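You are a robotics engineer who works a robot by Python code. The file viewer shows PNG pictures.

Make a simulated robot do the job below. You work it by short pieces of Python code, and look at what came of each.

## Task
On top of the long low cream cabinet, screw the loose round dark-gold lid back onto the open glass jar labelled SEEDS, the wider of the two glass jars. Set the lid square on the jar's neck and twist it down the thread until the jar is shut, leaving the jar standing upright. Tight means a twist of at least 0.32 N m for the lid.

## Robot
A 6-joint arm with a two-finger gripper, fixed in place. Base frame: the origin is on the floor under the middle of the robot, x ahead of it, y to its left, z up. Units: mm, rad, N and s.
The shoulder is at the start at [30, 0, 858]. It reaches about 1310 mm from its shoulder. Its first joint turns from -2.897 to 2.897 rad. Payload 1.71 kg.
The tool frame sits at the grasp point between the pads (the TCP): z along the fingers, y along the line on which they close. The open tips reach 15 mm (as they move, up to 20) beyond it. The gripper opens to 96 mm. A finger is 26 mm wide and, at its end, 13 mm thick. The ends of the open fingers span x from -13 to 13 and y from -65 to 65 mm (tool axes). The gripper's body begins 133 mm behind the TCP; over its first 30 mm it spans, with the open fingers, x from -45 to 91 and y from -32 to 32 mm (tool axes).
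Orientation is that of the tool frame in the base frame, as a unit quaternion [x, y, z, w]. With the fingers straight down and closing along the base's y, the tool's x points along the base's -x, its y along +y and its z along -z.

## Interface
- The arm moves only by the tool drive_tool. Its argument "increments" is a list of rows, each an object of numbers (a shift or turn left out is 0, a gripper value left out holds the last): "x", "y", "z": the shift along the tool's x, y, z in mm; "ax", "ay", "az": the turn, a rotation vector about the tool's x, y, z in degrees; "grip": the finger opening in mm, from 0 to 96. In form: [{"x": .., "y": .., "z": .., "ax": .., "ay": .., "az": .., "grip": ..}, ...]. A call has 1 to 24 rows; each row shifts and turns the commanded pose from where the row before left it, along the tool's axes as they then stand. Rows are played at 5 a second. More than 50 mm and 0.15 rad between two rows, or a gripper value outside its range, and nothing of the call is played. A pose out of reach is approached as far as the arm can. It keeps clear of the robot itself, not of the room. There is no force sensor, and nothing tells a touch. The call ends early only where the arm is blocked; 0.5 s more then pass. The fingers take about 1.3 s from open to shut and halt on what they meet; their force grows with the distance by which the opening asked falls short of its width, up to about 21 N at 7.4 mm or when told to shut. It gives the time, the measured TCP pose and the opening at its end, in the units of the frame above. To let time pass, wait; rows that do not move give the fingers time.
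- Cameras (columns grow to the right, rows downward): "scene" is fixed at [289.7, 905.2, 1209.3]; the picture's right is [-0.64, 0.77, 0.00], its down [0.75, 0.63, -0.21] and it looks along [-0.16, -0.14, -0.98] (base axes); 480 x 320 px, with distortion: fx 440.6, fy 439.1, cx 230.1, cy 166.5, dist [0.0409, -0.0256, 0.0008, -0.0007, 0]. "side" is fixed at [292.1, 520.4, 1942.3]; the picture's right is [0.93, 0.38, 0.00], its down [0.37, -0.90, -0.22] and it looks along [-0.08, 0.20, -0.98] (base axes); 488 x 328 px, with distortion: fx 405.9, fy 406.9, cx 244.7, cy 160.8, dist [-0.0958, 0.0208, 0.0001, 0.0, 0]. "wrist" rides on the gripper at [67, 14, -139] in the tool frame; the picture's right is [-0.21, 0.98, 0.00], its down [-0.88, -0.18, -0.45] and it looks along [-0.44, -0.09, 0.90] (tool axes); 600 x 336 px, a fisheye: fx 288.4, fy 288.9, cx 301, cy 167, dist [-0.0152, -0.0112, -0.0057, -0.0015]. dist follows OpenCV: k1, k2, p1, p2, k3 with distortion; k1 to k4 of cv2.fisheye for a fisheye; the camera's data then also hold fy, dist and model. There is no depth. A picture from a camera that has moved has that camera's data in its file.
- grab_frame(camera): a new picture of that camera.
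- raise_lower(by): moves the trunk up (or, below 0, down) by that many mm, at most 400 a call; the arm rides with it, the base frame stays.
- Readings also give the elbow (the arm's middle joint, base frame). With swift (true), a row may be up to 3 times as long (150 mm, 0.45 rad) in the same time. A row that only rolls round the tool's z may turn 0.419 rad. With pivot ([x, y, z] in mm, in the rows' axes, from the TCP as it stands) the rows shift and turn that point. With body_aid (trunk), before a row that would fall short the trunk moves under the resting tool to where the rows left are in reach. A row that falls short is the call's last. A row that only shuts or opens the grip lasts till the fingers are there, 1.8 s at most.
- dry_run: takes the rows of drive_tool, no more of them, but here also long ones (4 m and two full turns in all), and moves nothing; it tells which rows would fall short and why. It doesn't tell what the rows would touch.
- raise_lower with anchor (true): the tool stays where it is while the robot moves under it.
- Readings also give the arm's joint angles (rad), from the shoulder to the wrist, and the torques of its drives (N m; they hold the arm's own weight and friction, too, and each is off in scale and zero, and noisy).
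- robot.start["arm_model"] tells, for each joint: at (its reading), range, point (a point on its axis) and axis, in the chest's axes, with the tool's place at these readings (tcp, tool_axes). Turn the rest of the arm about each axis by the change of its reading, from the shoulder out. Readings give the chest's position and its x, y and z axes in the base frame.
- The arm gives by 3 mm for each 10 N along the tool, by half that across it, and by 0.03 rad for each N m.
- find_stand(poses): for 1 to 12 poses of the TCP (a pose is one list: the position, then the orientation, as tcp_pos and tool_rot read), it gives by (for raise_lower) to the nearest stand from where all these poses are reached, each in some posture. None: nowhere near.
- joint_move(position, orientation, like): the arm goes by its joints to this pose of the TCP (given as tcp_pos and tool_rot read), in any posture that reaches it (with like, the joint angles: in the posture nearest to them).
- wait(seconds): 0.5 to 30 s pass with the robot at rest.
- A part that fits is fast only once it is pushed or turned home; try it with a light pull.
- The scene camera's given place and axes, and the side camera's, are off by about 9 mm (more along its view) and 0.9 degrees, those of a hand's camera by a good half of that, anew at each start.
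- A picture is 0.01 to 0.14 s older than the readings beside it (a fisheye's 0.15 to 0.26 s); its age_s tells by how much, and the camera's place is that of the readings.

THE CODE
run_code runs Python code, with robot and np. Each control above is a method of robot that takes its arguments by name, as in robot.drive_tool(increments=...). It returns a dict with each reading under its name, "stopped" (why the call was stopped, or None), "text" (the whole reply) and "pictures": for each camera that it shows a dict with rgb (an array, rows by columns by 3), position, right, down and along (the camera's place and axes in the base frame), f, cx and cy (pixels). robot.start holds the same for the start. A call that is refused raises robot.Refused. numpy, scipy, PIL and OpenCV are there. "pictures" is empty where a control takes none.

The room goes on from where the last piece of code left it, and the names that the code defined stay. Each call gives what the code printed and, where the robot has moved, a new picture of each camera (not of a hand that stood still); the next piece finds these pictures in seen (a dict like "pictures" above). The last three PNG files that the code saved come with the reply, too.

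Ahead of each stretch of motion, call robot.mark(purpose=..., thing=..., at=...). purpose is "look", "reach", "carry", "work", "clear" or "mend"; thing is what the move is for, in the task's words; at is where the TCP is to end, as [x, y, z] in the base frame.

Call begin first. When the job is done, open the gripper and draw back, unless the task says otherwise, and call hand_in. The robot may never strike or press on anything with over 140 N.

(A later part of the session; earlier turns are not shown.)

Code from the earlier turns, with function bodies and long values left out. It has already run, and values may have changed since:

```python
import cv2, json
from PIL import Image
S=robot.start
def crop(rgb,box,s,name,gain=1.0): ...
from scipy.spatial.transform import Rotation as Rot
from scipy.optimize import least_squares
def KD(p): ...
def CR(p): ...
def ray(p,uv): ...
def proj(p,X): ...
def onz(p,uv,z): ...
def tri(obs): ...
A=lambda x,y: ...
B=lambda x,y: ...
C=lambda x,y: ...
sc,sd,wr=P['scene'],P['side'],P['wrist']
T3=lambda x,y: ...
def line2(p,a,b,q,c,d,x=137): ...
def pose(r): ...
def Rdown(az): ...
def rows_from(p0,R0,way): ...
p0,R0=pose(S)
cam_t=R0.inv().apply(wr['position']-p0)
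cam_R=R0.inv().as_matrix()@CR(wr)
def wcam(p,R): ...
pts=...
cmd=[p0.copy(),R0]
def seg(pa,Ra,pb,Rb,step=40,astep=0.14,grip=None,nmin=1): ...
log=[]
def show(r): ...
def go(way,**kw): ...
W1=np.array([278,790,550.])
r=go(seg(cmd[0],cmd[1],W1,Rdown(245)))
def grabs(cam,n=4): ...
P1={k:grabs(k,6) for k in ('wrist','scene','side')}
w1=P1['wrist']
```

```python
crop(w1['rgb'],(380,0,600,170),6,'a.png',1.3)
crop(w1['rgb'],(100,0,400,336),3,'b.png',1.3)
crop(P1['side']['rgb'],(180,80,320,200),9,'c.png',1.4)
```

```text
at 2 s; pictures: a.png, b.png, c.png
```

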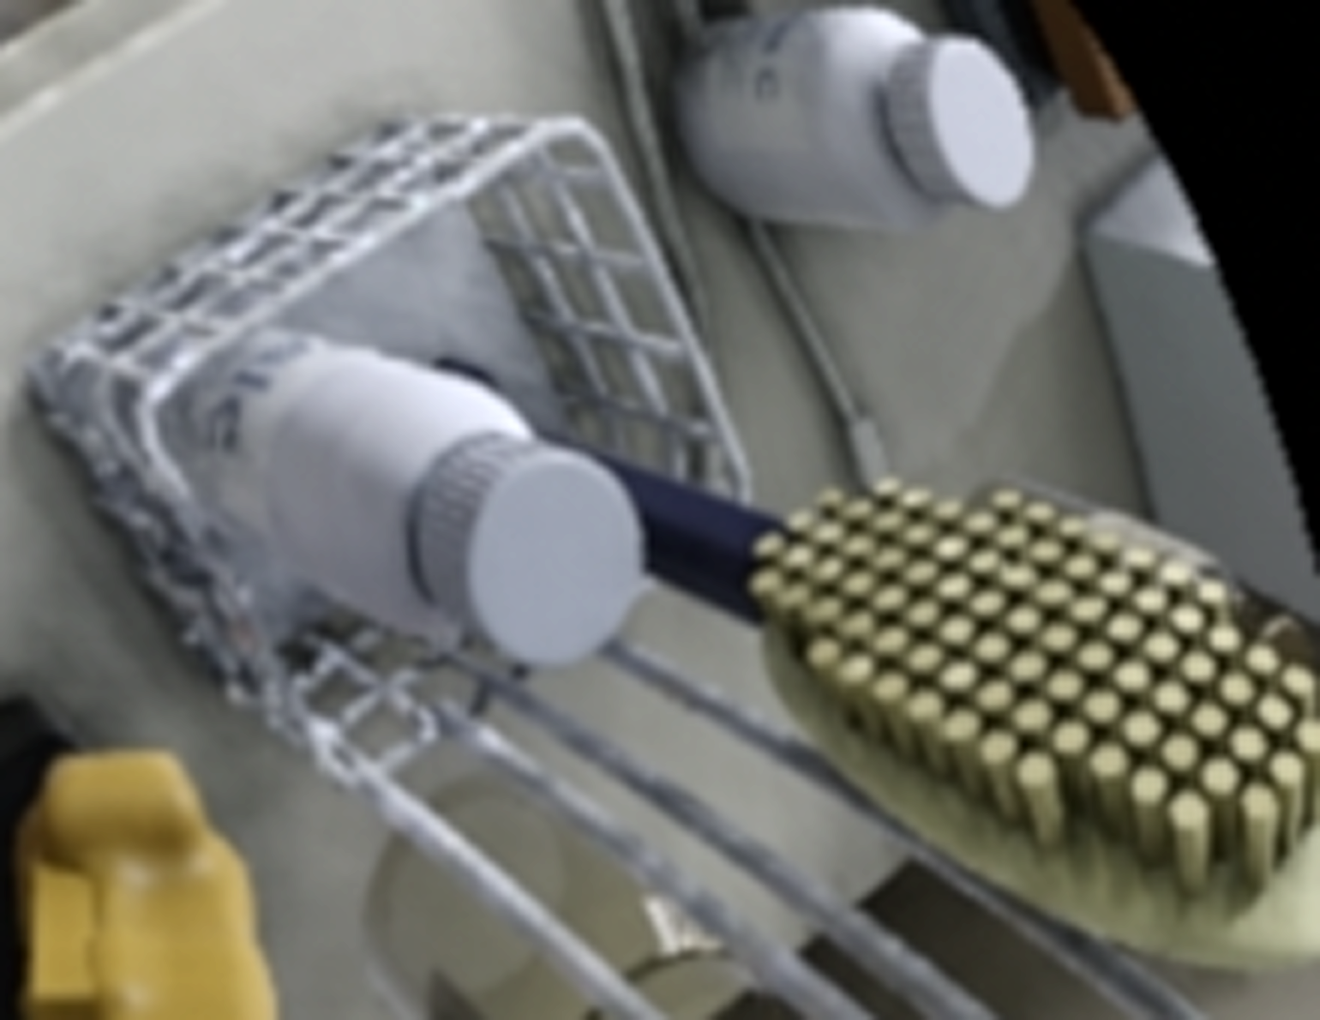

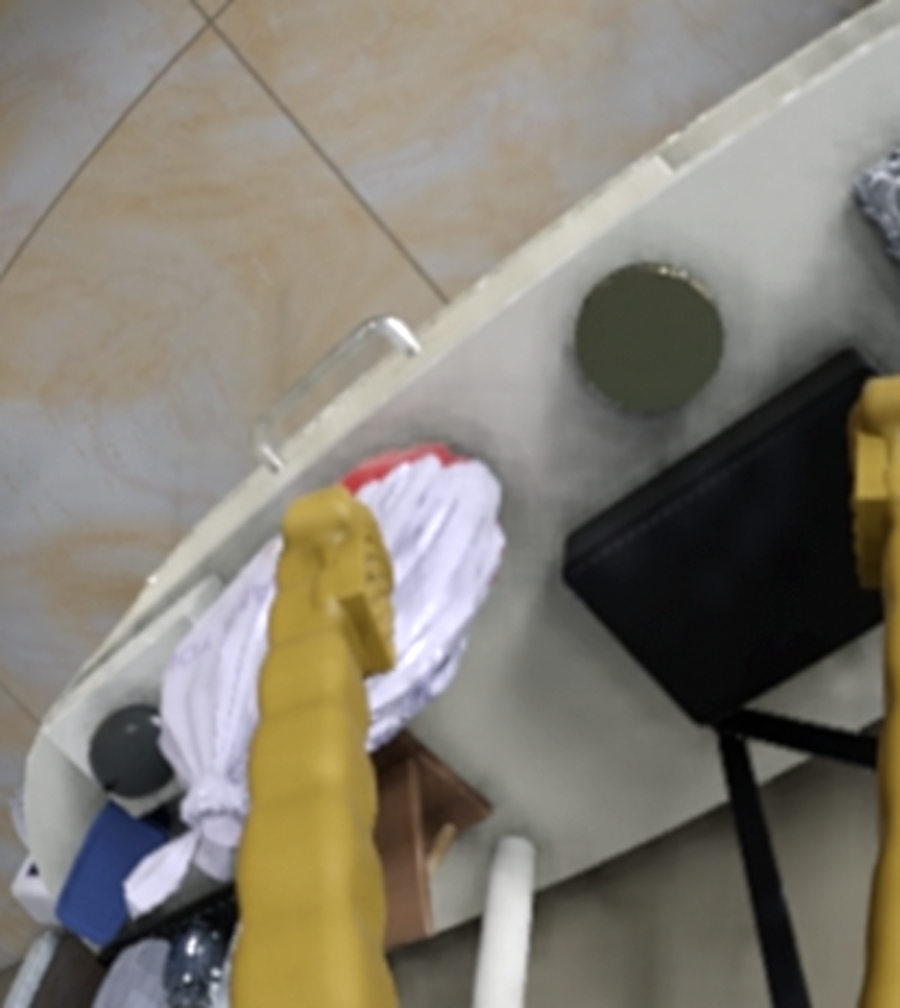

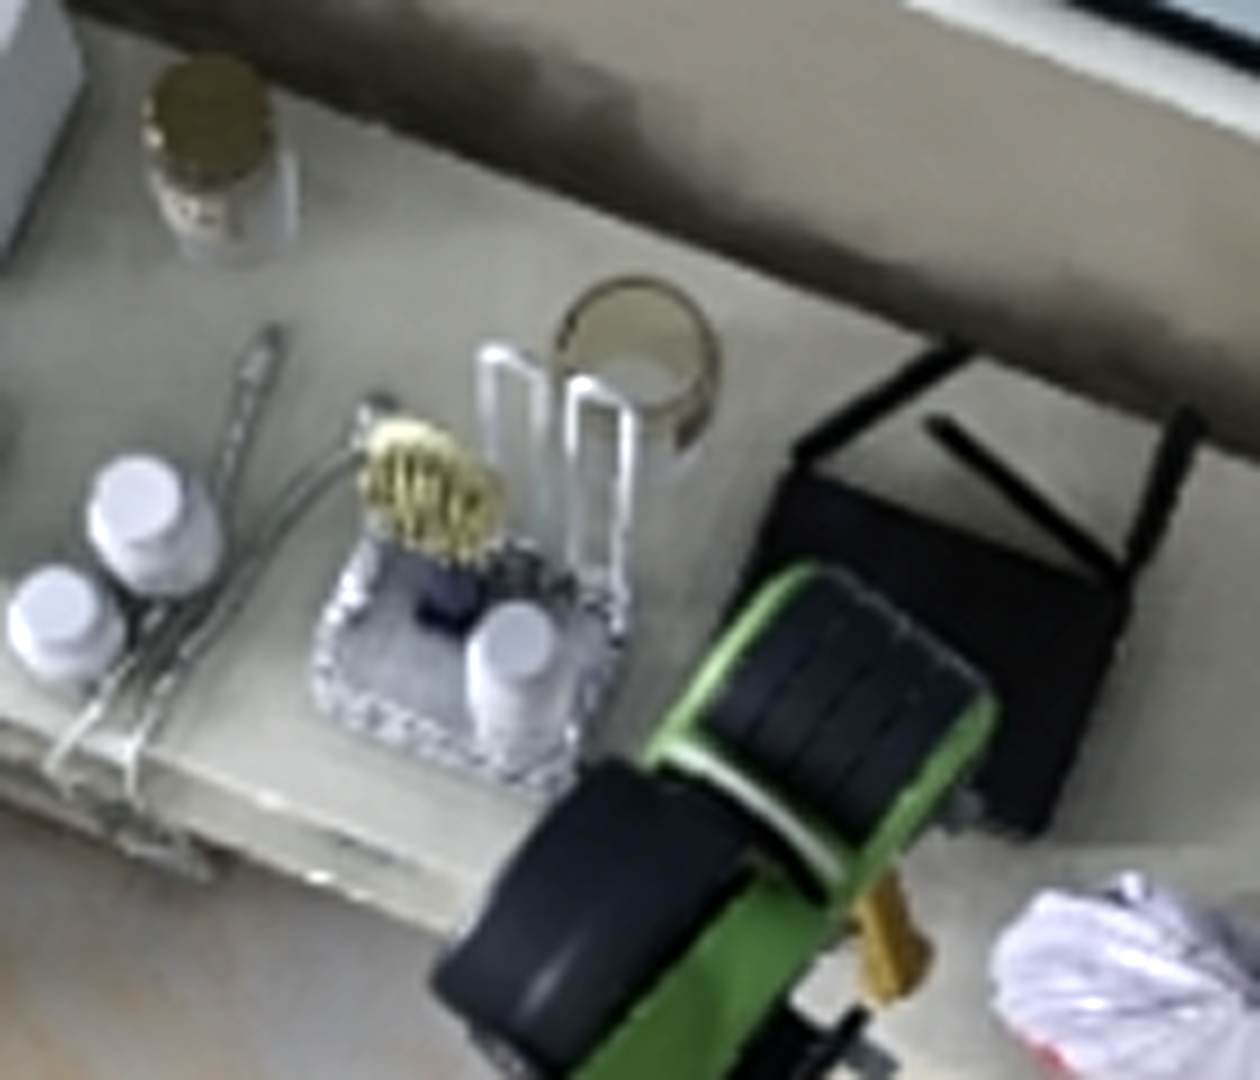

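```python
def Z(x0,y0,s): return lambda x,y:(x0+(x+.5)/s-.5,y0+(y+.5)/s-.5)
W0f=Z(0,0,2.5); Wa=Z(380,0,6); Wb=Z(100,0,3); Wj=Z(400,90,8); Wl=Z(270,70,6); Sj=Z(280,200,14); D9=Z(180,80,9)
cams={'sc':sc,'sd':sd,'w0':wr,'w1':w1}
toolpose={'w0':pose(S),'w1':pose(r)}
def adj(name,x):
    c=dict(cams[name]); M=CR(c)
    if name=='sc': d=x[0:6]
    elif name=='sd': d=x[6:12]
    else: d=x[12:18]
    c['position']=c['position']+M@d[:3]; M2=M@Rot.from_rotvec(d[3:]).as_matrix()
    c.update(right=M2[:,0],down=M2[:,1],along=M2[:,2]); return c
obs={
 'tile':{'sc':T3(191,595),'sd':T3(799,830),'w0':W0f(680,391),'w1':Wb(212,21)},
 'tile2':{'sc':T3(755,9),'sd':T3(334,632)},
 'lid':{'sc':A(143,543),'sd':B(652,650),'w0':C(374,560),'w1':Wl(279,262)},
 'jar':{'sc':Sj(603,497),'sd':D9(636,347),'w1':Wj(724,714),'w0':C(893,143)},
 'bot':{'sc':A(388,310),'sd':D9(519,637),'w0':C(697,138),'w1':Wa(556,556)},
 'bot2':{'sc':A(642,62),'sd':D9(140,491),'w1':Wa(980,121)},
 'bot3':{'sc':T3(911,293),'sd':D9(55,600)},
 'jar2':{'sc':A(992,215),'sd':D9(210,112)},
 'rc2':{'sc':A(103,772),'sd':B(812,606),'w0':C(548,815),'w1':Wl(108,735)},
 'rc1':{'sc':A(330,508),'sd':B(588,520),'w0':C(552,335)},
 'rc3':{'sc':A(512,665),'sd':B(650,370),'w0':C(785,330)},
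 'ant2':{'sc':A(482,785),'sd':D9(935,425),'w0':C(980,580)},
 'usb':{'sc':A(748,250),'sd':D9(260,365),'w1':Wa(870,452)},
 'book':{'sc':T3(1216,148),'sd':T3(537,367)},
 'book2':{'sc':T3(1075,295),'sd':T3(503,428)},
 'h1':{'sc':A(628,250),'sd':D9(490,352)},
 'h2':{'sc':A(563,330),'sd':D9(580,385)},
}
sig={'h1':2,'h2':2,'rc1':1.2,'rc2':1.2,'rc3':1.2,'book':1,'book2':1.5,'ant2':1,'usb':1}
def BA(obs,verbose=True):
    names=list(obs)
    X0=np.array([tri([(cams[c],uv) for c,uv in obs[n].items()])[0] for n in names])
    pri=np.r_[[5,5,8],[np.radians(.55)]*3,[5,5,8],[np.radians(.55)]*3,[3,3,3],[np.radians(.33)]*3]
    def f(v):
        x=v[:18];X=v[18:].reshape(-1,3);cc={c:adj(c,x) for c in cams};res=[x/pri]
        for i,n in enumerate(names):
            for c,uv in obs[n].items():
                res.append((proj(cc[c],X[i])-uv)/sig.get(n,.5))
            if n.startswith('tile'): res.append([X[i][2]/1.])
        return np.concatenate(res)
    s=least_squares(f,np.r_[np.zeros(18),X0.ravel()],x_scale='jac',loss='soft_l1',f_scale=2)
    cov=np.linalg.inv(s.jac.T@s.jac); sd_=np.sqrt(np.diag(cov))
    x=s.x[:18];X=s.x[18:].reshape(-1,3);cc={c:adj(c,x) for c in cams}
    if verbose:
        print((x.reshape(3,6)*[1,1,1,57.3,57.3,57.3]).round(2))
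        for i,n in enumerate(names):
            print(n,X[i].round(1),sd_[18+3*i:21+3*i].round(1),{c:(proj(cc[c],X[i])-uv).round(1).tolist() for c,uv in obs[n].items()})
    return x,dict(zip(names,X)),cc
xb,XB,CC=BA(obs)
```

```text
[[-2.82 -7.87  0.49  0.19  0.74 -1.02]
 [ 1.76  1.33  6.76  0.01  0.3   0.03]
 [-1.97 -2.48 -4.22  0.08 -0.21 -0.07]]
tile [ 4.378e+02  4.533e+02 -2.000e-01] [2.2 2.5 1. ] {'sc': [0.2, 0.2], 'sd': [-0.1, -0.5], 'w0': [-0.0, 0.1], 'w1': [-0.4, -0.3]}
tile2 [-360.4  452.     0. ] [3.3 3.4 1. ] {'sc': [0.1, 0.0], 'sd': [0.0, 0.2]}
lid [281.  822.7 333.8] [1.4 1.4 4.1] {'sc': [-0.1, 0.5], 'sd': [-0.2, -0.2], 'w0': [0.0, 0.4], 'w1': [0.3, -0.5]}
jar [133.3 999.2 422.1] [1.6 2.  3.8] {'sc': [-0.5, 0.1], 'sd': [0.5, 0.3], 'w1': [0.1, 0.7], 'w0': [-0.3, -1.2]}
bot [139.  848.  476.6] [1.  1.1 3.5] {'sc': [0.5, -0.3], 'sd': [-0.0, 0.1], 'w0': [0.5, 0.0], 'w1': [-0.5, -0.2]}
bot2 [-42.2 856.7 420.6] [2.3 1.4 4.3] {'sc': [0.1, -0.5], 'sd': [-0.0, 0.6], 'w1': [-0.2, 0.4]}
bot3 [-64.9 806.8 382.4] [3.3 1.7 7.9] {'sc': [0.2, -0.1], 'sd': [0.2, 0.4]}
jar2 [ -78.6 1022.1  443. ] [4.4 2.9 9.6] {'sc': [0.1, -0.0], 'sd': [0.0, 0.1]}
rc2 [370.7 880.7 364.5] [2.4 2.4 5.1] {'sc': [-0.3, 0.3], 'sd': [0.1, 0.8], 'w0': [0.1, 0.6], 'w1': [0.9, -0.4]}
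rc1 [208.2 881.8 357.5] [1.9 2.4 5.5] {'sc': [0.6, -0.1], 'sd': [-0.7, 0.1], 'w0': [-0.2, 0.7]}
rc3 [208.9 993.7 361.3] [2.1 2.9 5.6] {'sc': [0.2, 0.0], 'sd': [-0.6, -0.1], 'w0': [-0.2, 0.4]}
ant2 [ 264.5 1002.5  461.4] [2.1 2.5 4.5] {'sc': [-0.7, 0.4], 'sd': [-0.1, 0.1], 'w0': [0.5, -0.7]}
usb [-34.6 956.2 332.6] [3.3 2.6 6.2] {'sc': [0.0, -0.5], 'sd': [0.4, -0.3], 'w1': [-0.2, 0.1]}
book [-92.5 896.7 658.7] [5.8 2.4 9.5] {'sc': [-0.9, 0.0], 'sd': [-0.5, -23.2]}
book2 [-225.7  884.8  196.7] [15.1  4.9 32.4] {'sc': [-2.0, 0.3], 'sd': [-1.5, -14.2]}
h1 [106.3 906.  646.6] [ 7.1  3.1 22.5] {'sc': [0.1, -0.0], 'sd': [0.1, 0.1]}
h2 [141.7 906.6 647.9] [ 6.2  3.1 23.7] {'sc': [0.0, -0.0], 'sd': [0.0, 0.0]}
at 2 s; pictures: none, as the robot has not moved
```

```python
for k in ('book','book2'): obs.pop(k)
xb,XB,CC=BA(obs)
rods={'A':{'w1':[Wj(330,322),Wj(700,652),Wj(1140,1100),(580,280)],'w0':[C(720,217),C(900,258),C(1040,303)],'sd':[D9(620,570),D9(627,420)]},
'B':{'w1':[Wj(480,265),Wj(860,560),Wj(1270,925)],'w0':[C(760,150),C(990,200)],'sd':[D9(578,550),D9(574,400)]},
'C':{'w1':[Wj(520,205),Wj(950,500),Wj(1270,762)],'w0':[C(745,98),C(960,134)],'sd':[D9(545,510),D9(540,390)]},
'D':{'w1':[Wj(660,148),Wj(880,268)],'w0':[C(650,17),C(745,15)],'sd':[D9(492,460),D9(486,365)]}}
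tops={'A':D9(628,408),'B':D9(575,383),'C':D9(540,372),'D':D9(485,350)}
for k,o in rods.items():
    def f(v):
        a=np.array([v[0],v[1],500]);d=np.array([v[2],v[3],1]);res=[]
        for c,l in o.items():
            n=np.cross(d,a-CC[c]['position']);n/=np.linalg.norm(n)
            res+= [n@ray(CC[c],uv)*CC[c]['f'] for uv in l]
        return res
    s=least_squares(f,[130,905,0,0]);v=s.x
    zs=np.arange(400,750.);L=np.c_[v[0]+v[2]*(zs-500),v[1]+v[3]*(zs-500),zs]
    e=np.linalg.norm(proj(CC['sd'],L)-tops[k],axis=1)
    print(k,v.round(3),np.round(s.fun,1),'top',L[e.argmin()].round(),e.min().round(1))
crop(seen['scene']['rgb'],(0,0,240,260),4,'a.png',1.8)
crop(sd['rgb'],(150,180,260,280),9,'b.png',1.8)
crop(P1['scene']['rgb'],(220,120,370,230),7,'c.png',1.4)
```

```text
[[-2.6  -7.94 -0.96  0.18  0.73 -0.97]
 [ 2.11  2.19  7.57  0.04  0.29  0.  ]
 [-2.08 -2.58 -4.1   0.07 -0.23 -0.07]]
tile [ 4.38e+02  4.53e+02 -2.00e-01] [2.2 2.5 1. ] {'sc': [0.2, 0.2], 'sd': [-0.1, -0.4], 'w0': [0.0, 0.2], 'w1': [-0.4, -0.4]}
tile2 [-360.7  452.2    0. ] [3.3 3.4 1. ] {'sc': [0.0, 0.1], 'sd': [-0.1, 0.1]}
lid [281.2 822.8 333.1] [1.4 1.4 4.1] {'sc': [-0.1, 0.5], 'sd': [-0.1, -0.2], 'w0': [0.0, 0.4], 'w1': [0.3, -0.5]}
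jar [133.2 999.7 421.3] [1.6 2.  3.8] {'sc': [-0.6, 0.1], 'sd': [0.6, 0.1], 'w1': [0.1, 0.7], 'w0': [-0.3, -1.2]}
bot [138.9 848.1 476. ] [1.  1.1 3.5] {'sc': [0.4, -0.3], 'sd': [-0.0, -0.0], 'w0': [0.5, -0.0], 'w1': [-0.5, -0.2]}
bot2 [-42.8 857.1 419.6] [2.3 1.4 4.3] {'sc': [0.0, -0.4], 'sd': [-0.1, 0.4], 'w1': [-0.2, 0.4]}
bot3 [-65.3 807.1 381.7] [3.2 1.7 7.7] {'sc': [0.1, -0.0], 'sd': [0.1, 0.2]}
jar2 [ -79.5 1023.   441.4] [4.4 2.9 9.6] {'sc': [-0.1, 0.0], 'sd': [-0.0, -0.1]}
rc2 [371.1 880.8 363.7] [2.4 2.4 5.1] {'sc': [-0.2, 0.3], 'sd': [0.2, 0.8], 'w0': [0.1, 0.7], 'w1': [0.9, -0.4]}
rc1 [208.3 882.1 356.7] [1.9 2.4 5.5] {'sc': [0.6, -0.1], 'sd': [-0.7, 0.0], 'w0': [-0.2, 0.6]}
rc3 [209.1 994.2 360.3] [2.1 2.9 5.6] {'sc': [0.2, -0.0], 'sd': [-0.5, -0.2], 'w0': [-0.2, 0.4]}
ant2 [ 264.7 1003.   460.6] [2.1 2.5 4.5] {'sc': [-0.7, 0.3], 'sd': [0.0, -0.0], 'w0': [0.5, -0.7]}
usb [-35.2 956.7 331.4] [3.3 2.6 6.3] {'sc': [-0.0, -0.5], 'sd': [0.3, -0.4], 'w1': [-0.2, 0.1]}
h1 [105.7 906.4 645.1] [ 7.1  3.1 22.6] {'sc': [-0.0, 0.0], 'sd': [-0.0, -0.0]}
h2 [141.2 907.  646.1] [ 6.2  3.1 23.8] {'sc': [-0.0, 0.0], 'sd': [-0.1, -0.1]}
A [ 1.62934e+02  9.09719e+02 -6.00000e-03  2.60000e-02] [-0.1 -0.4  0.6 -0.4  0.  -0.  -0.1  0.6  1. ] top [162. 913. 624.] 1.0
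B [ 1.42008e+02  9.06781e+02 -3.00000e-03  1.30000e-02] [ 0.3 -0.5  0.   0.1 -0.1  0.1  0.8] top [142. 909. 643.] 0.7
C [ 1.27812e+02  9.08498e+02 -4.00000e-03  8.00000e-03] [ 0.  -0.1 -0.2  0.1 -0.2  0.5  0.8] top [127. 910. 637.] 0.8
D [ 1.02501e+02  9.11026e+02 -3.00000e-02  2.40000e-02] [-0.1  0.  -0.   0.   0.4 -0.2] top [ 99. 914. 618.] 0.3
at 2 s; pictures: a.png, b.png, c.png
```

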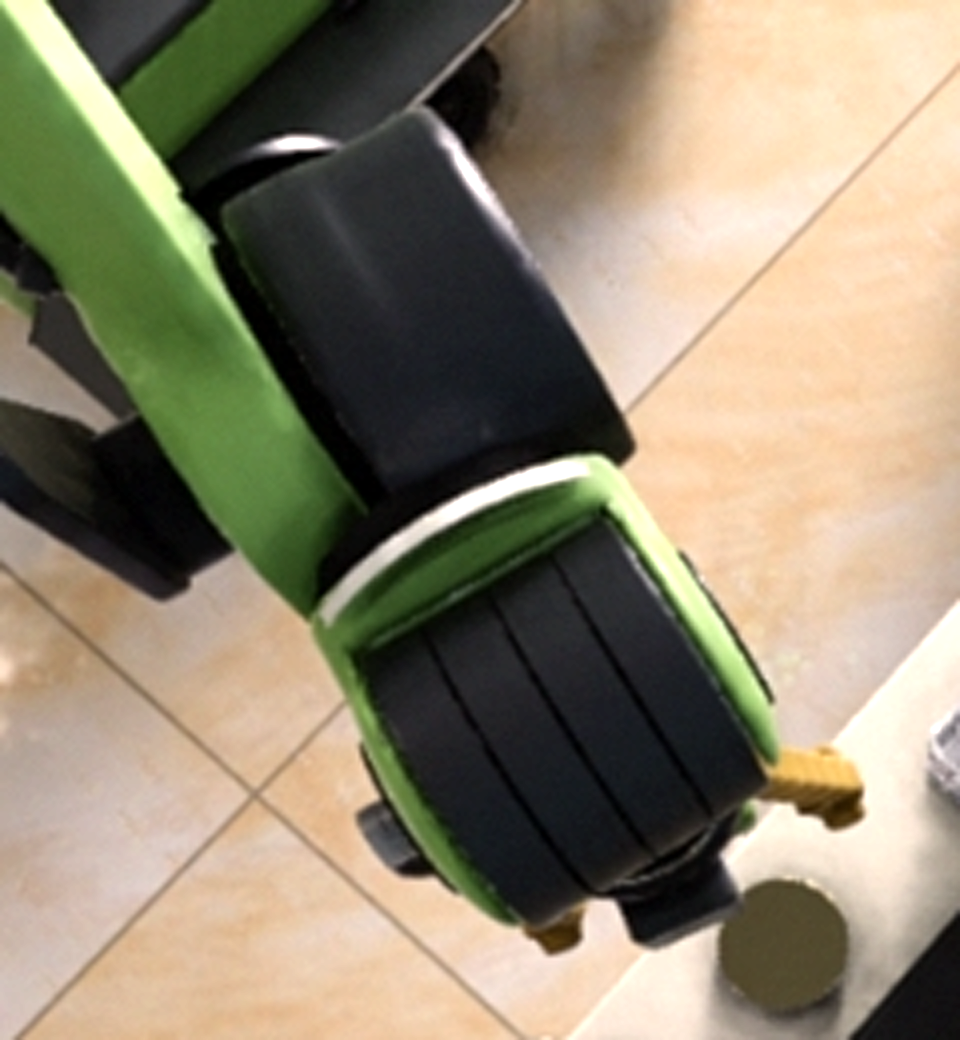

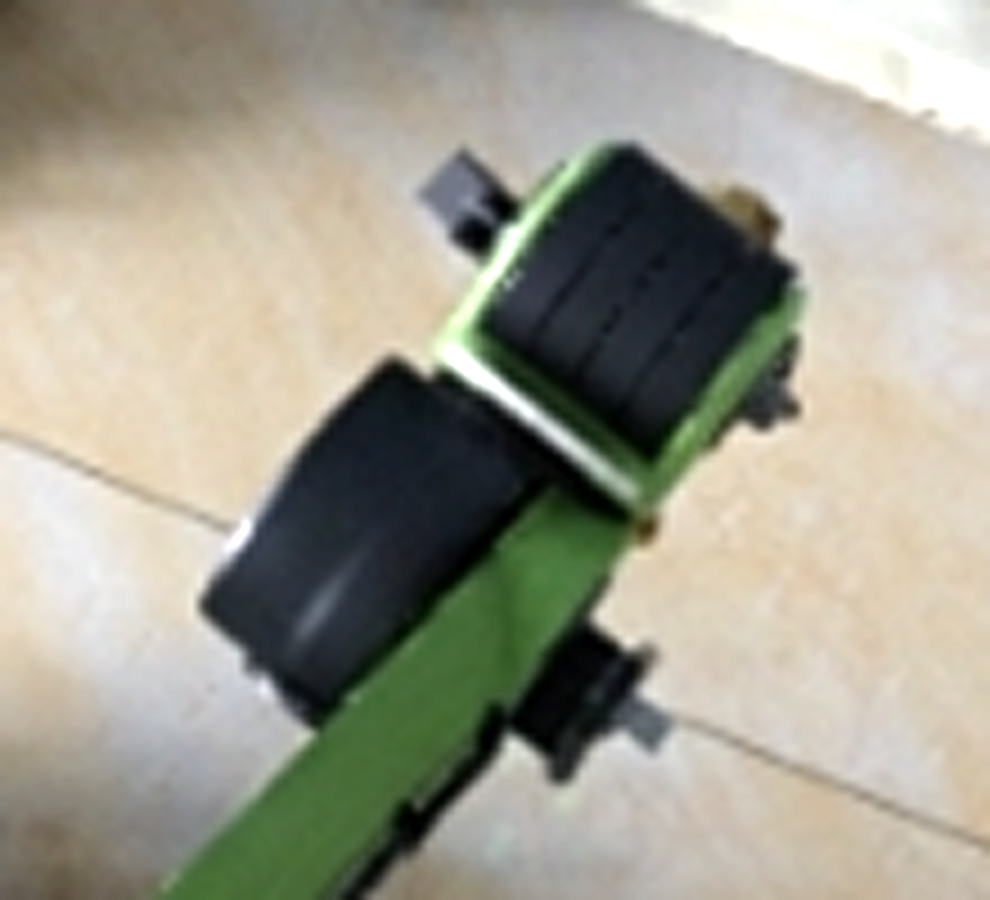

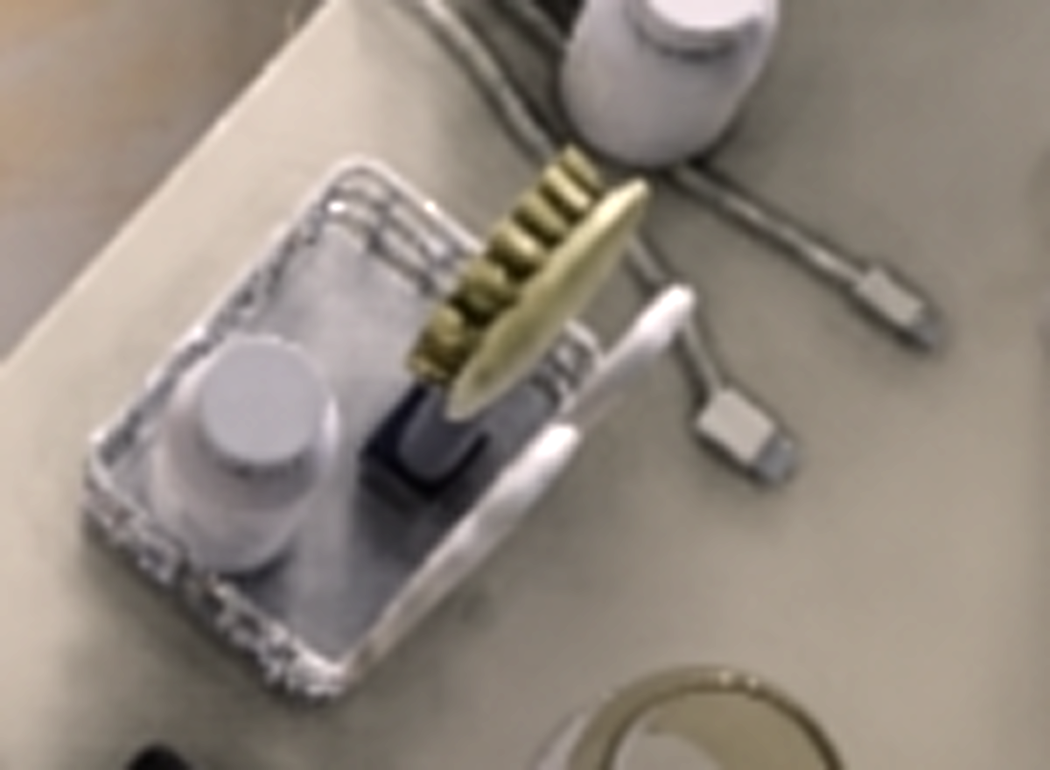

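```python
print('back edge',line2(CC['sc'],T3(920,955),T3(1310,465),CC['sd'],T3(640,272),T3(1040,430)))
print('front edge',line2(CC['sc'],T3(420,785),T3(870,285),CC['sd'],T3(620,505),T3(860,600)))
print('front edge w',line2(CC['sc'],T3(420,785),T3(870,285),CC['w0'],C(160,100),C(232,640)))
print('back edge w',line2(CC['sc'],T3(920,955),T3(1310,465),CC['w1'],Wj(300,985),Wj(1055,428)))
print('sill front',line2(CC['sc'],T3(1130,955),T3(1438,553),CC['sd'],T3(600,157),T3(1000,315)))
def ortho(c,z,x0,x1,y0,y1,s,gain=1.4,grid=50):
    xs=np.arange(x0,x1,1/s);ys=np.arange(y1,y0,-1/s);X,Y=np.meshgrid(xs,ys)
    uv=proj(c,np.c_[X.ravel(),Y.ravel(),np.full(X.size,z)]).astype(np.float32).reshape(*X.shape,2)
    im=cv2.remap(c['rgb'],uv[...,0],uv[...,1],cv2.INTER_CUBIC)
    im=np.clip(im*float(gain),0,255).astype(np.uint8)
    if grid:
      for x in range(int(np.ceil(x0/grid))*grid,x1,grid):
        u=int(round((x-x0)*s));im[:,u]=(im[:,u]*.5+np.array([0,120,120])).astype(np.uint8);cv2.putText(im,str(x),(u+2,12),0,.4,(255,255,0))
      for y in range(int(np.ceil((y0+1)/grid))*grid,y1,grid):
        v=int(round((y1-y)*s));im[v]=(im[v]*.5+np.array([0,120,120])).astype(np.uint8);cv2.putText(im,str(y),(2,v-2),0,.4,(255,255,0))
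    return im
Image.fromarray(ortho(CC['sc'],320,-200,500,730,1120,2)).save('a.png')
Image.fromarray(ortho(CC['w1'],320,-100,600,730,1120,2)).save('b.png')
Image.fromarray(ortho(CC['sd'],320,-200,700,730,1120,1.6)).save('c.png')
```

```text
back edge (array([ 137., 1092.,  302.]), array([-1.   ,  0.004,  0.004]))
front edge (array([137., 771., 303.]), array([-0.999, -0.001, -0.037]))
front edge w (array([137., 772., 313.]), array([-0.998, -0.005, -0.064]))
back edge w (array([ 137., 1087.,  325.]), array([ 1.   , -0.007,  0.007]))
sill front (array([ 137., 1085.,  642.]), array([-0.998, -0.015,  0.068]))
at 2 s; pictures: a.png, b.png, c.png
```

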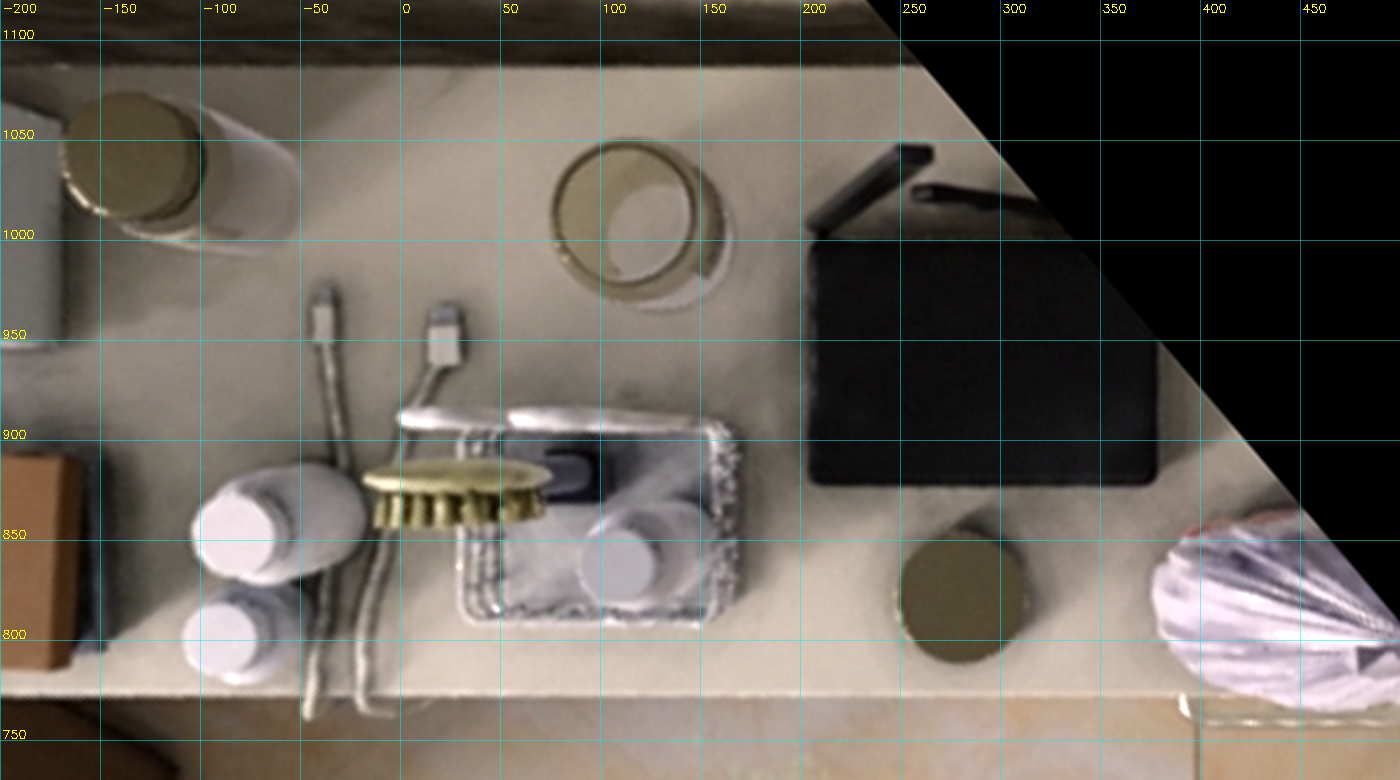

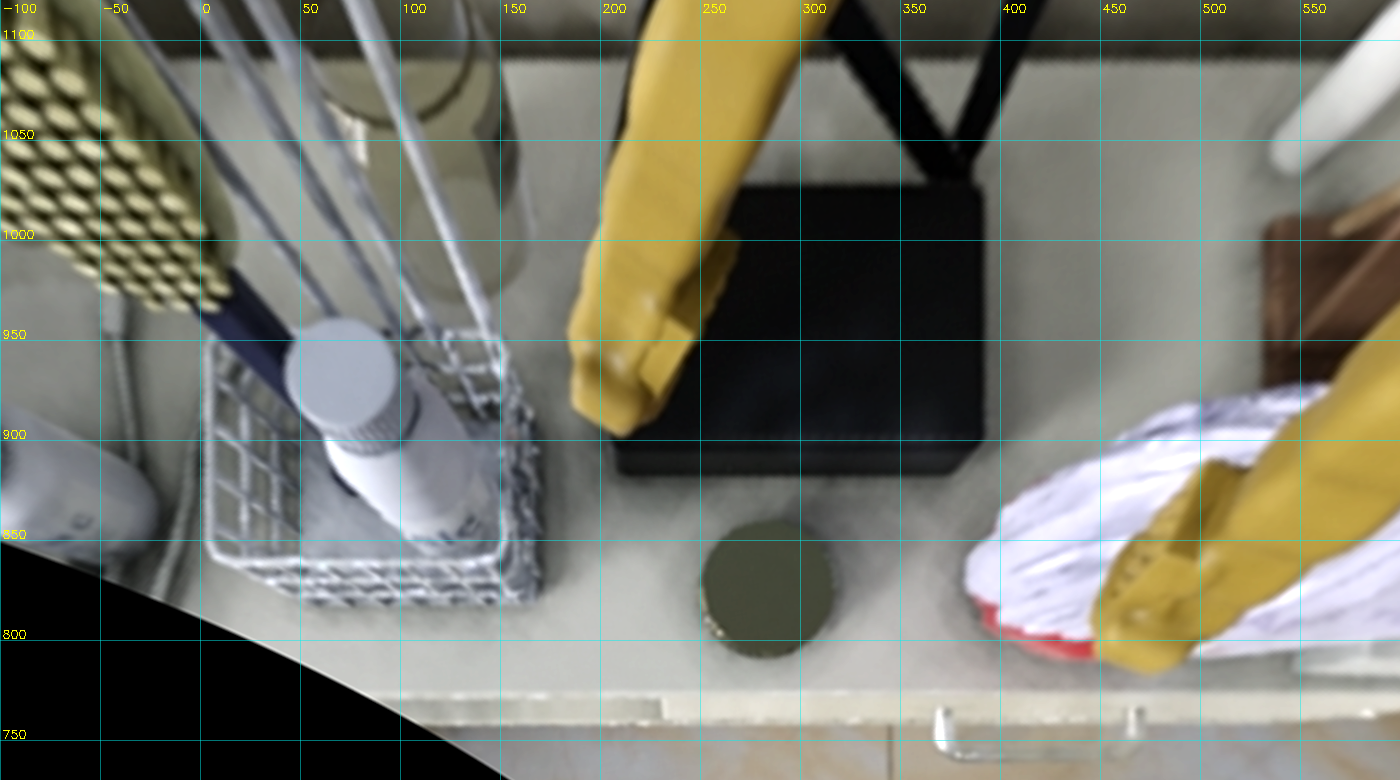

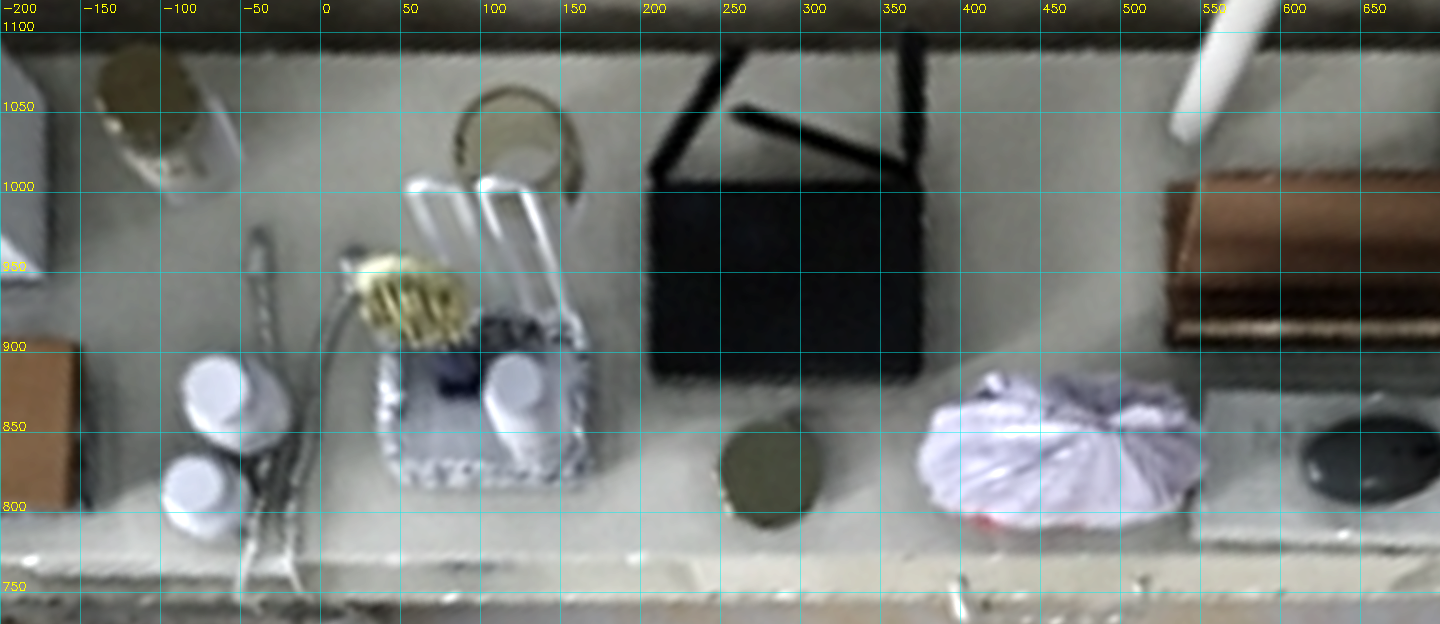

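```python
crop(sc['rgb'],(0,0,170,130),7,'a.png',2.2)
im=np.hstack([cv2.resize(w1['rgb'][150:260,180:250],None,fx=9,fy=9,interpolation=cv2.INTER_CUBIC),cv2.resize(w1['rgb'][115:225,370:440],None,fx=9,fy=9,interpolation=cv2.INTER_CUBIC)])
Image.fromarray(np.clip(im*1.3,0,255).astype(np.uint8)).save('b.png')
crop(P1['side']['rgb'],(215,130,305,220),11,'c.png',1.8)
```

```text
at 2 s; pictures: a.png, b.png, c.png
```

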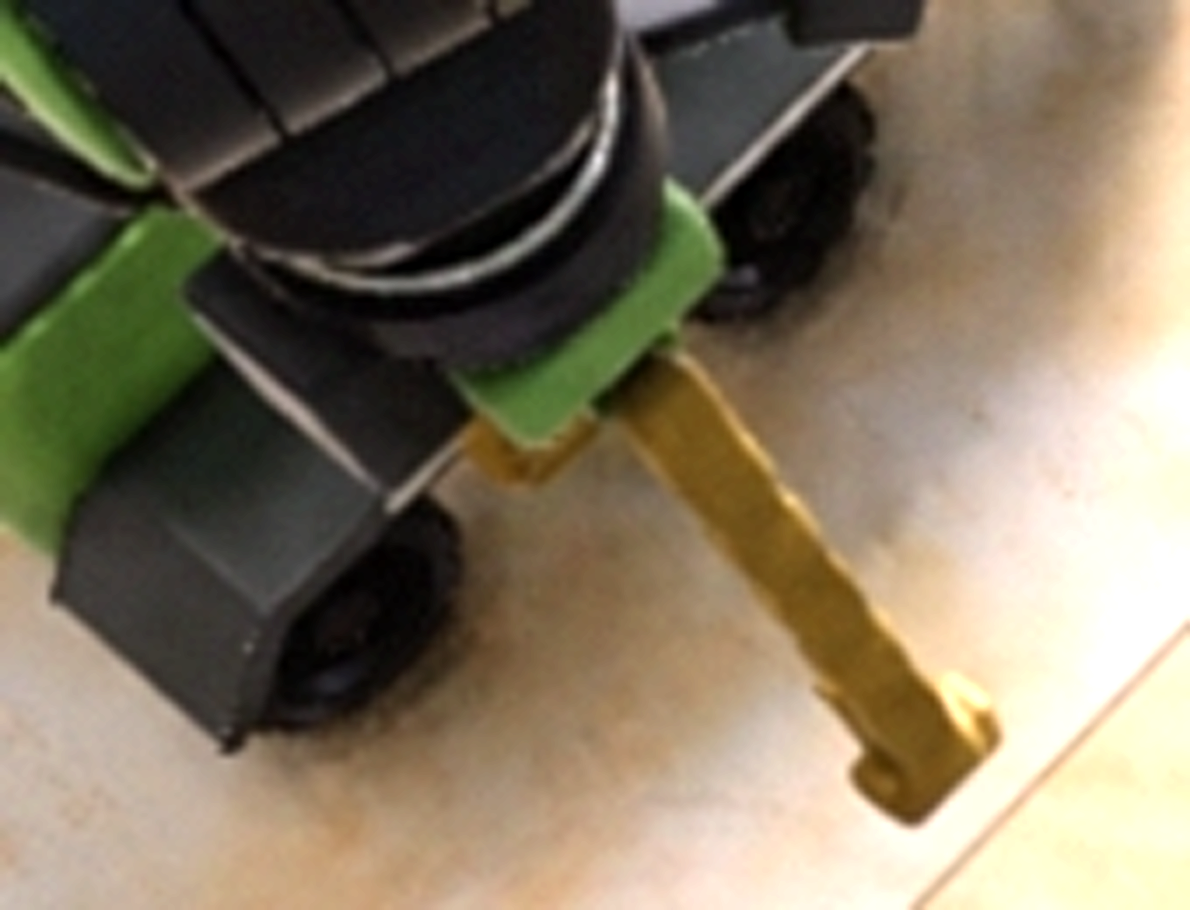

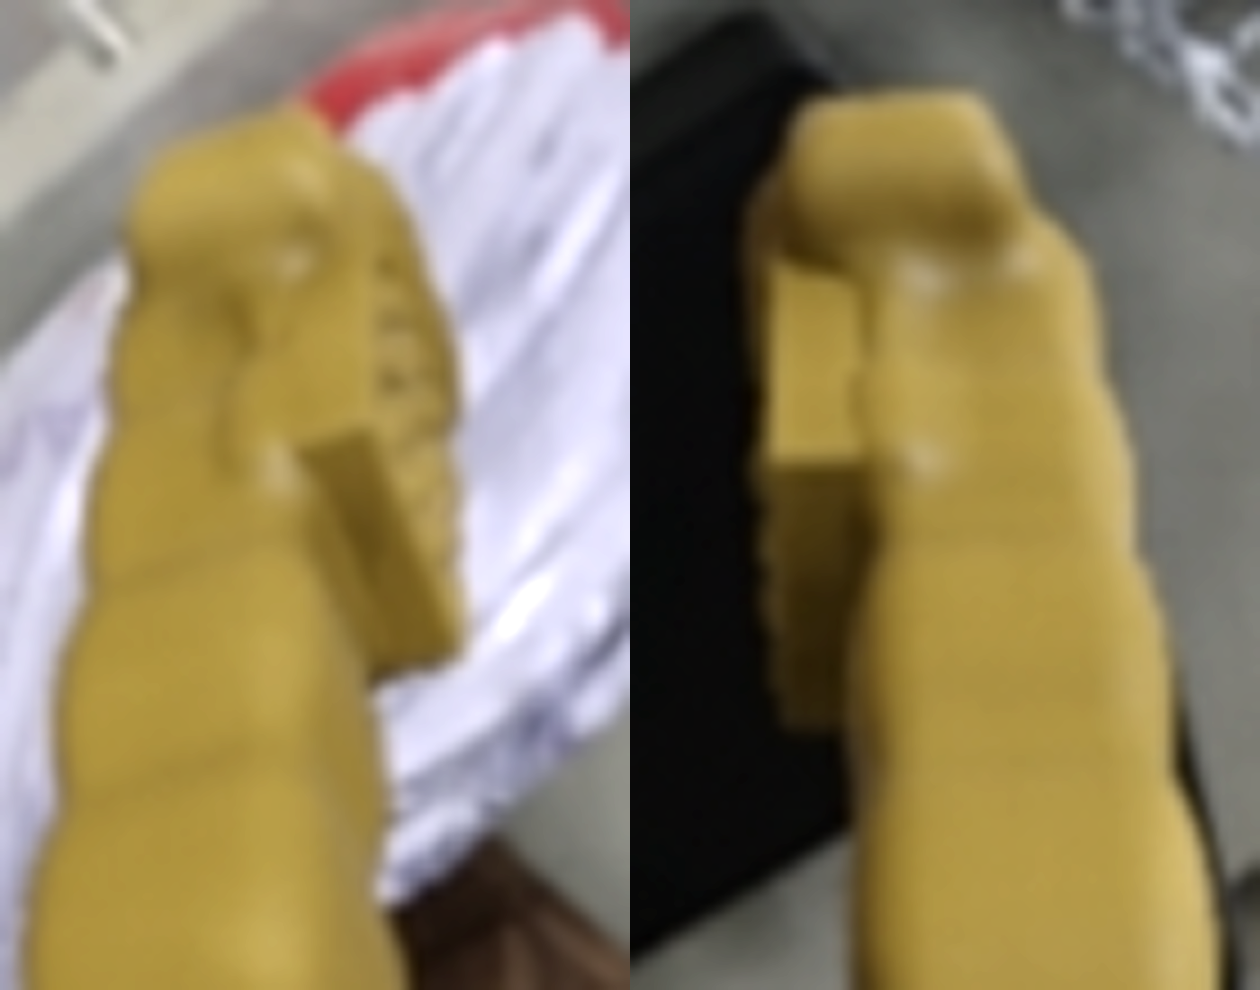

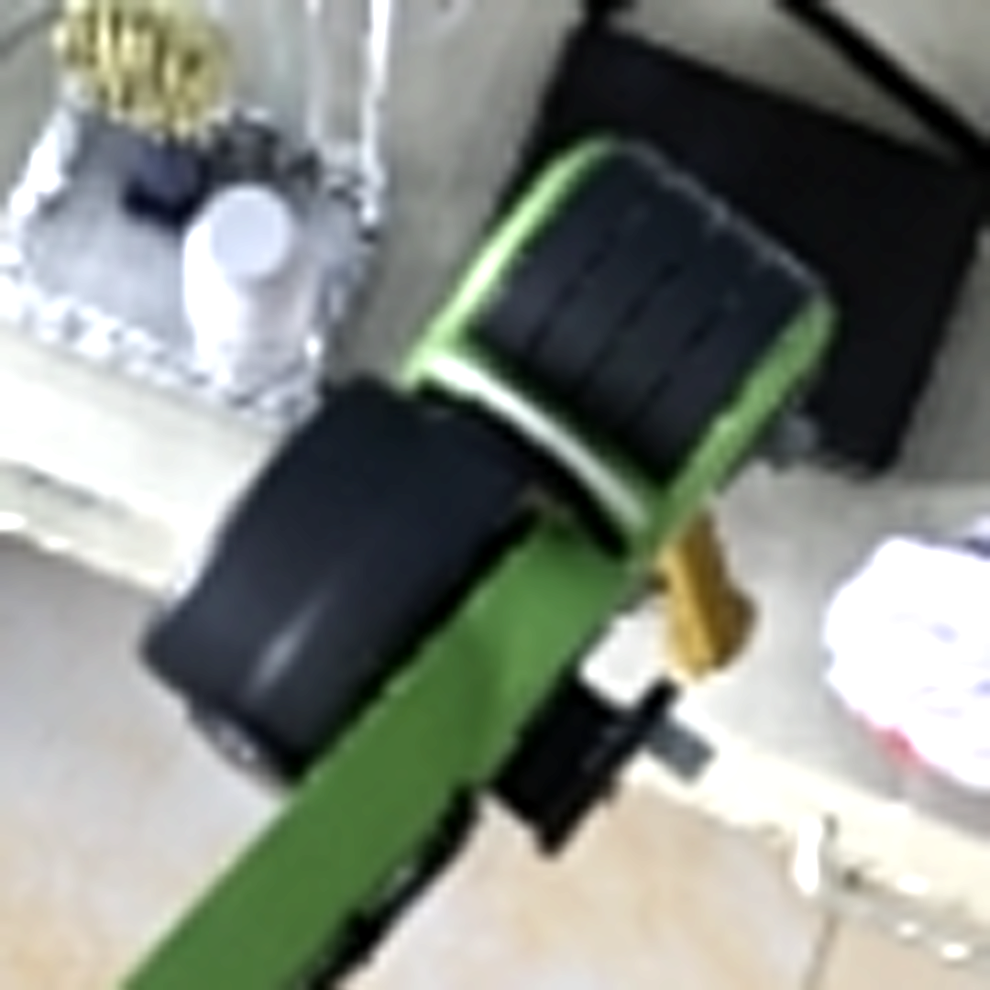

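```python
def toolcam(x):
    c=dict(wr); M=cam_R; d=x[12:18]
    c['position']=cam_t+M@d[:3]; M2=M@Rot.from_rotvec(d[3:]).as_matrix()
    c.update(right=M2[:,0],down=M2[:,1],along=M2[:,2]); return c
p1,R1=pose(r)
print('cam_t w1',R1.inv().apply(w1['position']-p1))
FL=Z(180,150,9); FR=lambda x,y:Z(370,115,9)(x-630,y)
for nm,tc in (('nom',toolcam(np.zeros(18))),('ba',toolcam(xb))):
    print(nm,tc['position'].round(1))
    def ony(uv,y):
        d=ray(tc,uv);o=tc['position'];return (o+d*(y-o[1])/d[1]).round(1)
    print(' L',[ony(FL(*q),-48).tolist() for q in [(372,428),(465,645),(365,170),(460,370),(300,105)]])
    print(' R',[ony(FR(*q),48).tolist() for q in [(772,462),(785,722),(775,270),(748,215),(800,105)]])
# antenna 1 (left one): line from w0, sc, sd
def fitline(o,z0,v0):
    def f(v):
        a=np.array([v[0],v[1],z0]);d=np.array([v[2],v[3],1]);res=[]
        for c,l in o.items():
            n=np.cross(d,a-CC[c]['position']);n/=np.linalg.norm(n)
            res+= [n@ray(CC[c],uv)*CC[c]['f'] for uv in l]
        return res
    s=least_squares(f,v0);return s.x,s.fun
v,e=fitline({'w0':[C(800,338),C(950,468),C(1090,600)],'sd':[D9(805,452),D9(955,355)],'sc':[A(522,690),A(518,810)]},450,[240,1000,0.3,0]);print(v.round(2),e.round(1))
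zs=np.arange(360,700.);L=np.c_[v[0]+v[2]*(zs-450),v[1]+v[3]*(zs-450),zs]
for c,uv in (('sd',D9(968,345)),('sc',A(518,812))):
    e=np.linalg.norm(proj(CC[c],L)-uv,axis=1);print(c,L[e.argmin()].round(),e.min().round(1))
crop(w1['rgb'],(285,80,350,145),15,'a.png',2.2)
crop(wr['rgb'],(425,85,485,140),16,'b.png',2.0)
```

```text
cam_t w1 [  66.03916014   13.74067416 -140.85341033]
nom [  68.2   16.1 -138.6]
 L [[-9.1, -48.0, 0.3], [-27.5, -48.0, 0.9], [2.7, -48.0, 14.7], [-15.7, -48.0, 18.3], [11.0, -48.0, 8.0]]
 R [[-9.0, 48.0, 0.7], [-29.5, 48.0, 2.5], [6.2, 48.0, -4.6], [7.5, 48.0, 1.1], [19.6, 48.0, -14.1]]
ba [  72.7   15.  -141.1]
 L [[-2.2, -48.0, -6.0], [-20.1, -48.0, -5.4], [9.4, -48.0, 7.8], [-8.5, -48.0, 11.4], [17.4, -48.0, 1.4]]
 R [[-8.6, 48.0, 6.3], [-30.3, 48.0, 8.3], [7.6, 48.0, 0.5], [8.9, 48.0, 6.5], [21.8, 48.0, -9.7]]
[2.3713e+02 1.0044e+03 2.8000e-01 3.0000e-02] [ 0.5 -0.8  0.4 -0.3 -0.1  0.1  0. ]
sd [ 267. 1007.  556.] 0.1
sc [ 265. 1007.  548.] 0.0
at 2 s; pictures: a.png, b.png
```

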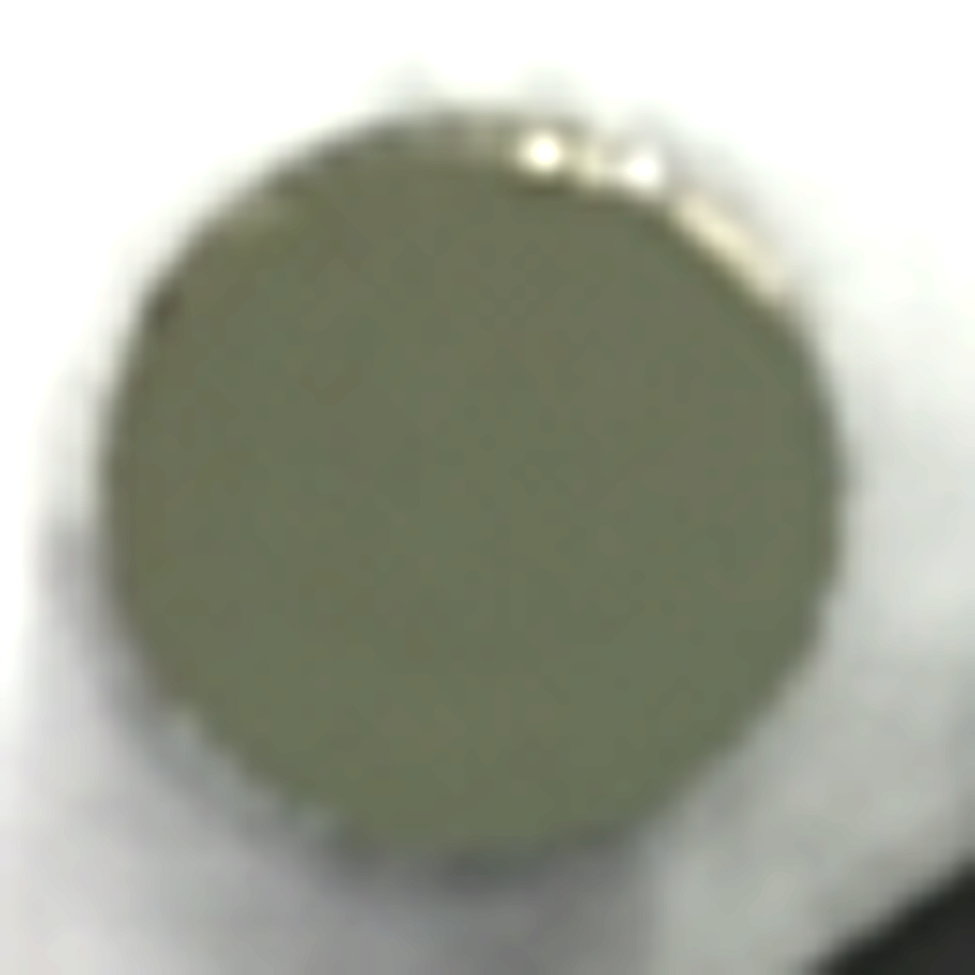

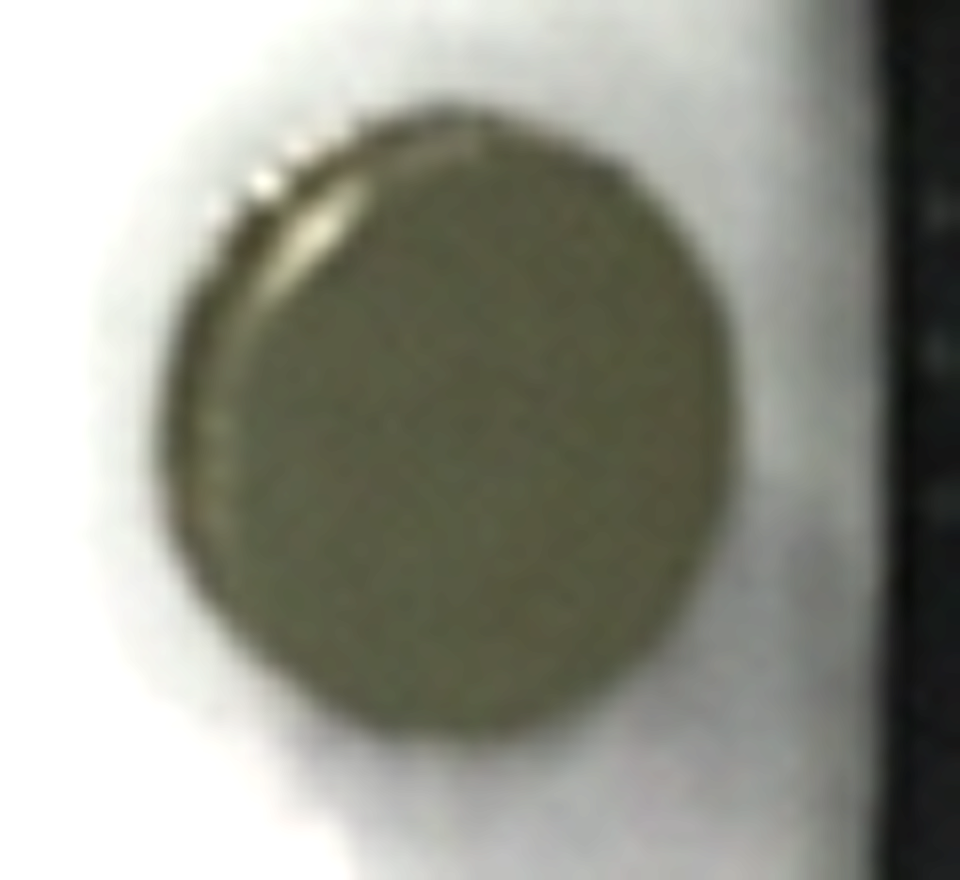

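```python
def Rtilt(az,t,up=True):
    # wrist lies toward azimuth az from the TCP, tool leaning t deg; camera side (tool x) up or down
    a=np.radians(az);t=np.radians(t);h=np.array([np.cos(a),np.sin(a),0])
    z=-h*np.sin(t)-np.array([0,0,1.])*np.cos(t)
    x=-h*np.cos(t)+np.array([0,0,1.])*np.sin(t)
    if not up:x=-x
    return Rot.from_matrix(np.c_[x,np.cross(z,x),z])
def dry(way):
    return robot.dry_run(increments=rows_from(cmd[0],cmd[1],way))['text'].split('\n')[0]
print(dry([([132,900,600],Rdown(270))]))
for z in (340,360,380,400,425,450):
    lo,hi=820,1030
    for i in range(7):
        m=(lo+hi)/2
        t=dry([([132,m,z],Rdown(270))])
        if 'would fall short: row' in t: hi=m
        else: lo=m
    rr=np.hypot(132-30.6,lo); dz=z+252-858.9-52
    print(z,round(lo,1),'r',round(rr,1),'model',round(597+np.sqrt(460**2-dz**2),1))
```

```text
every row is in reach
340 926.6 r 932.2 model 928.5
360 944.7 r 950.1 model 946.7
380 961.1 r 966.4 model 962.8
400 975.9 r 981.1 model 977.2
425 990.6 r 995.8 model 993.1
450 1005.4 r 1010.5 model 1006.8
at 2 s; pictures: scene, wrist, side
```

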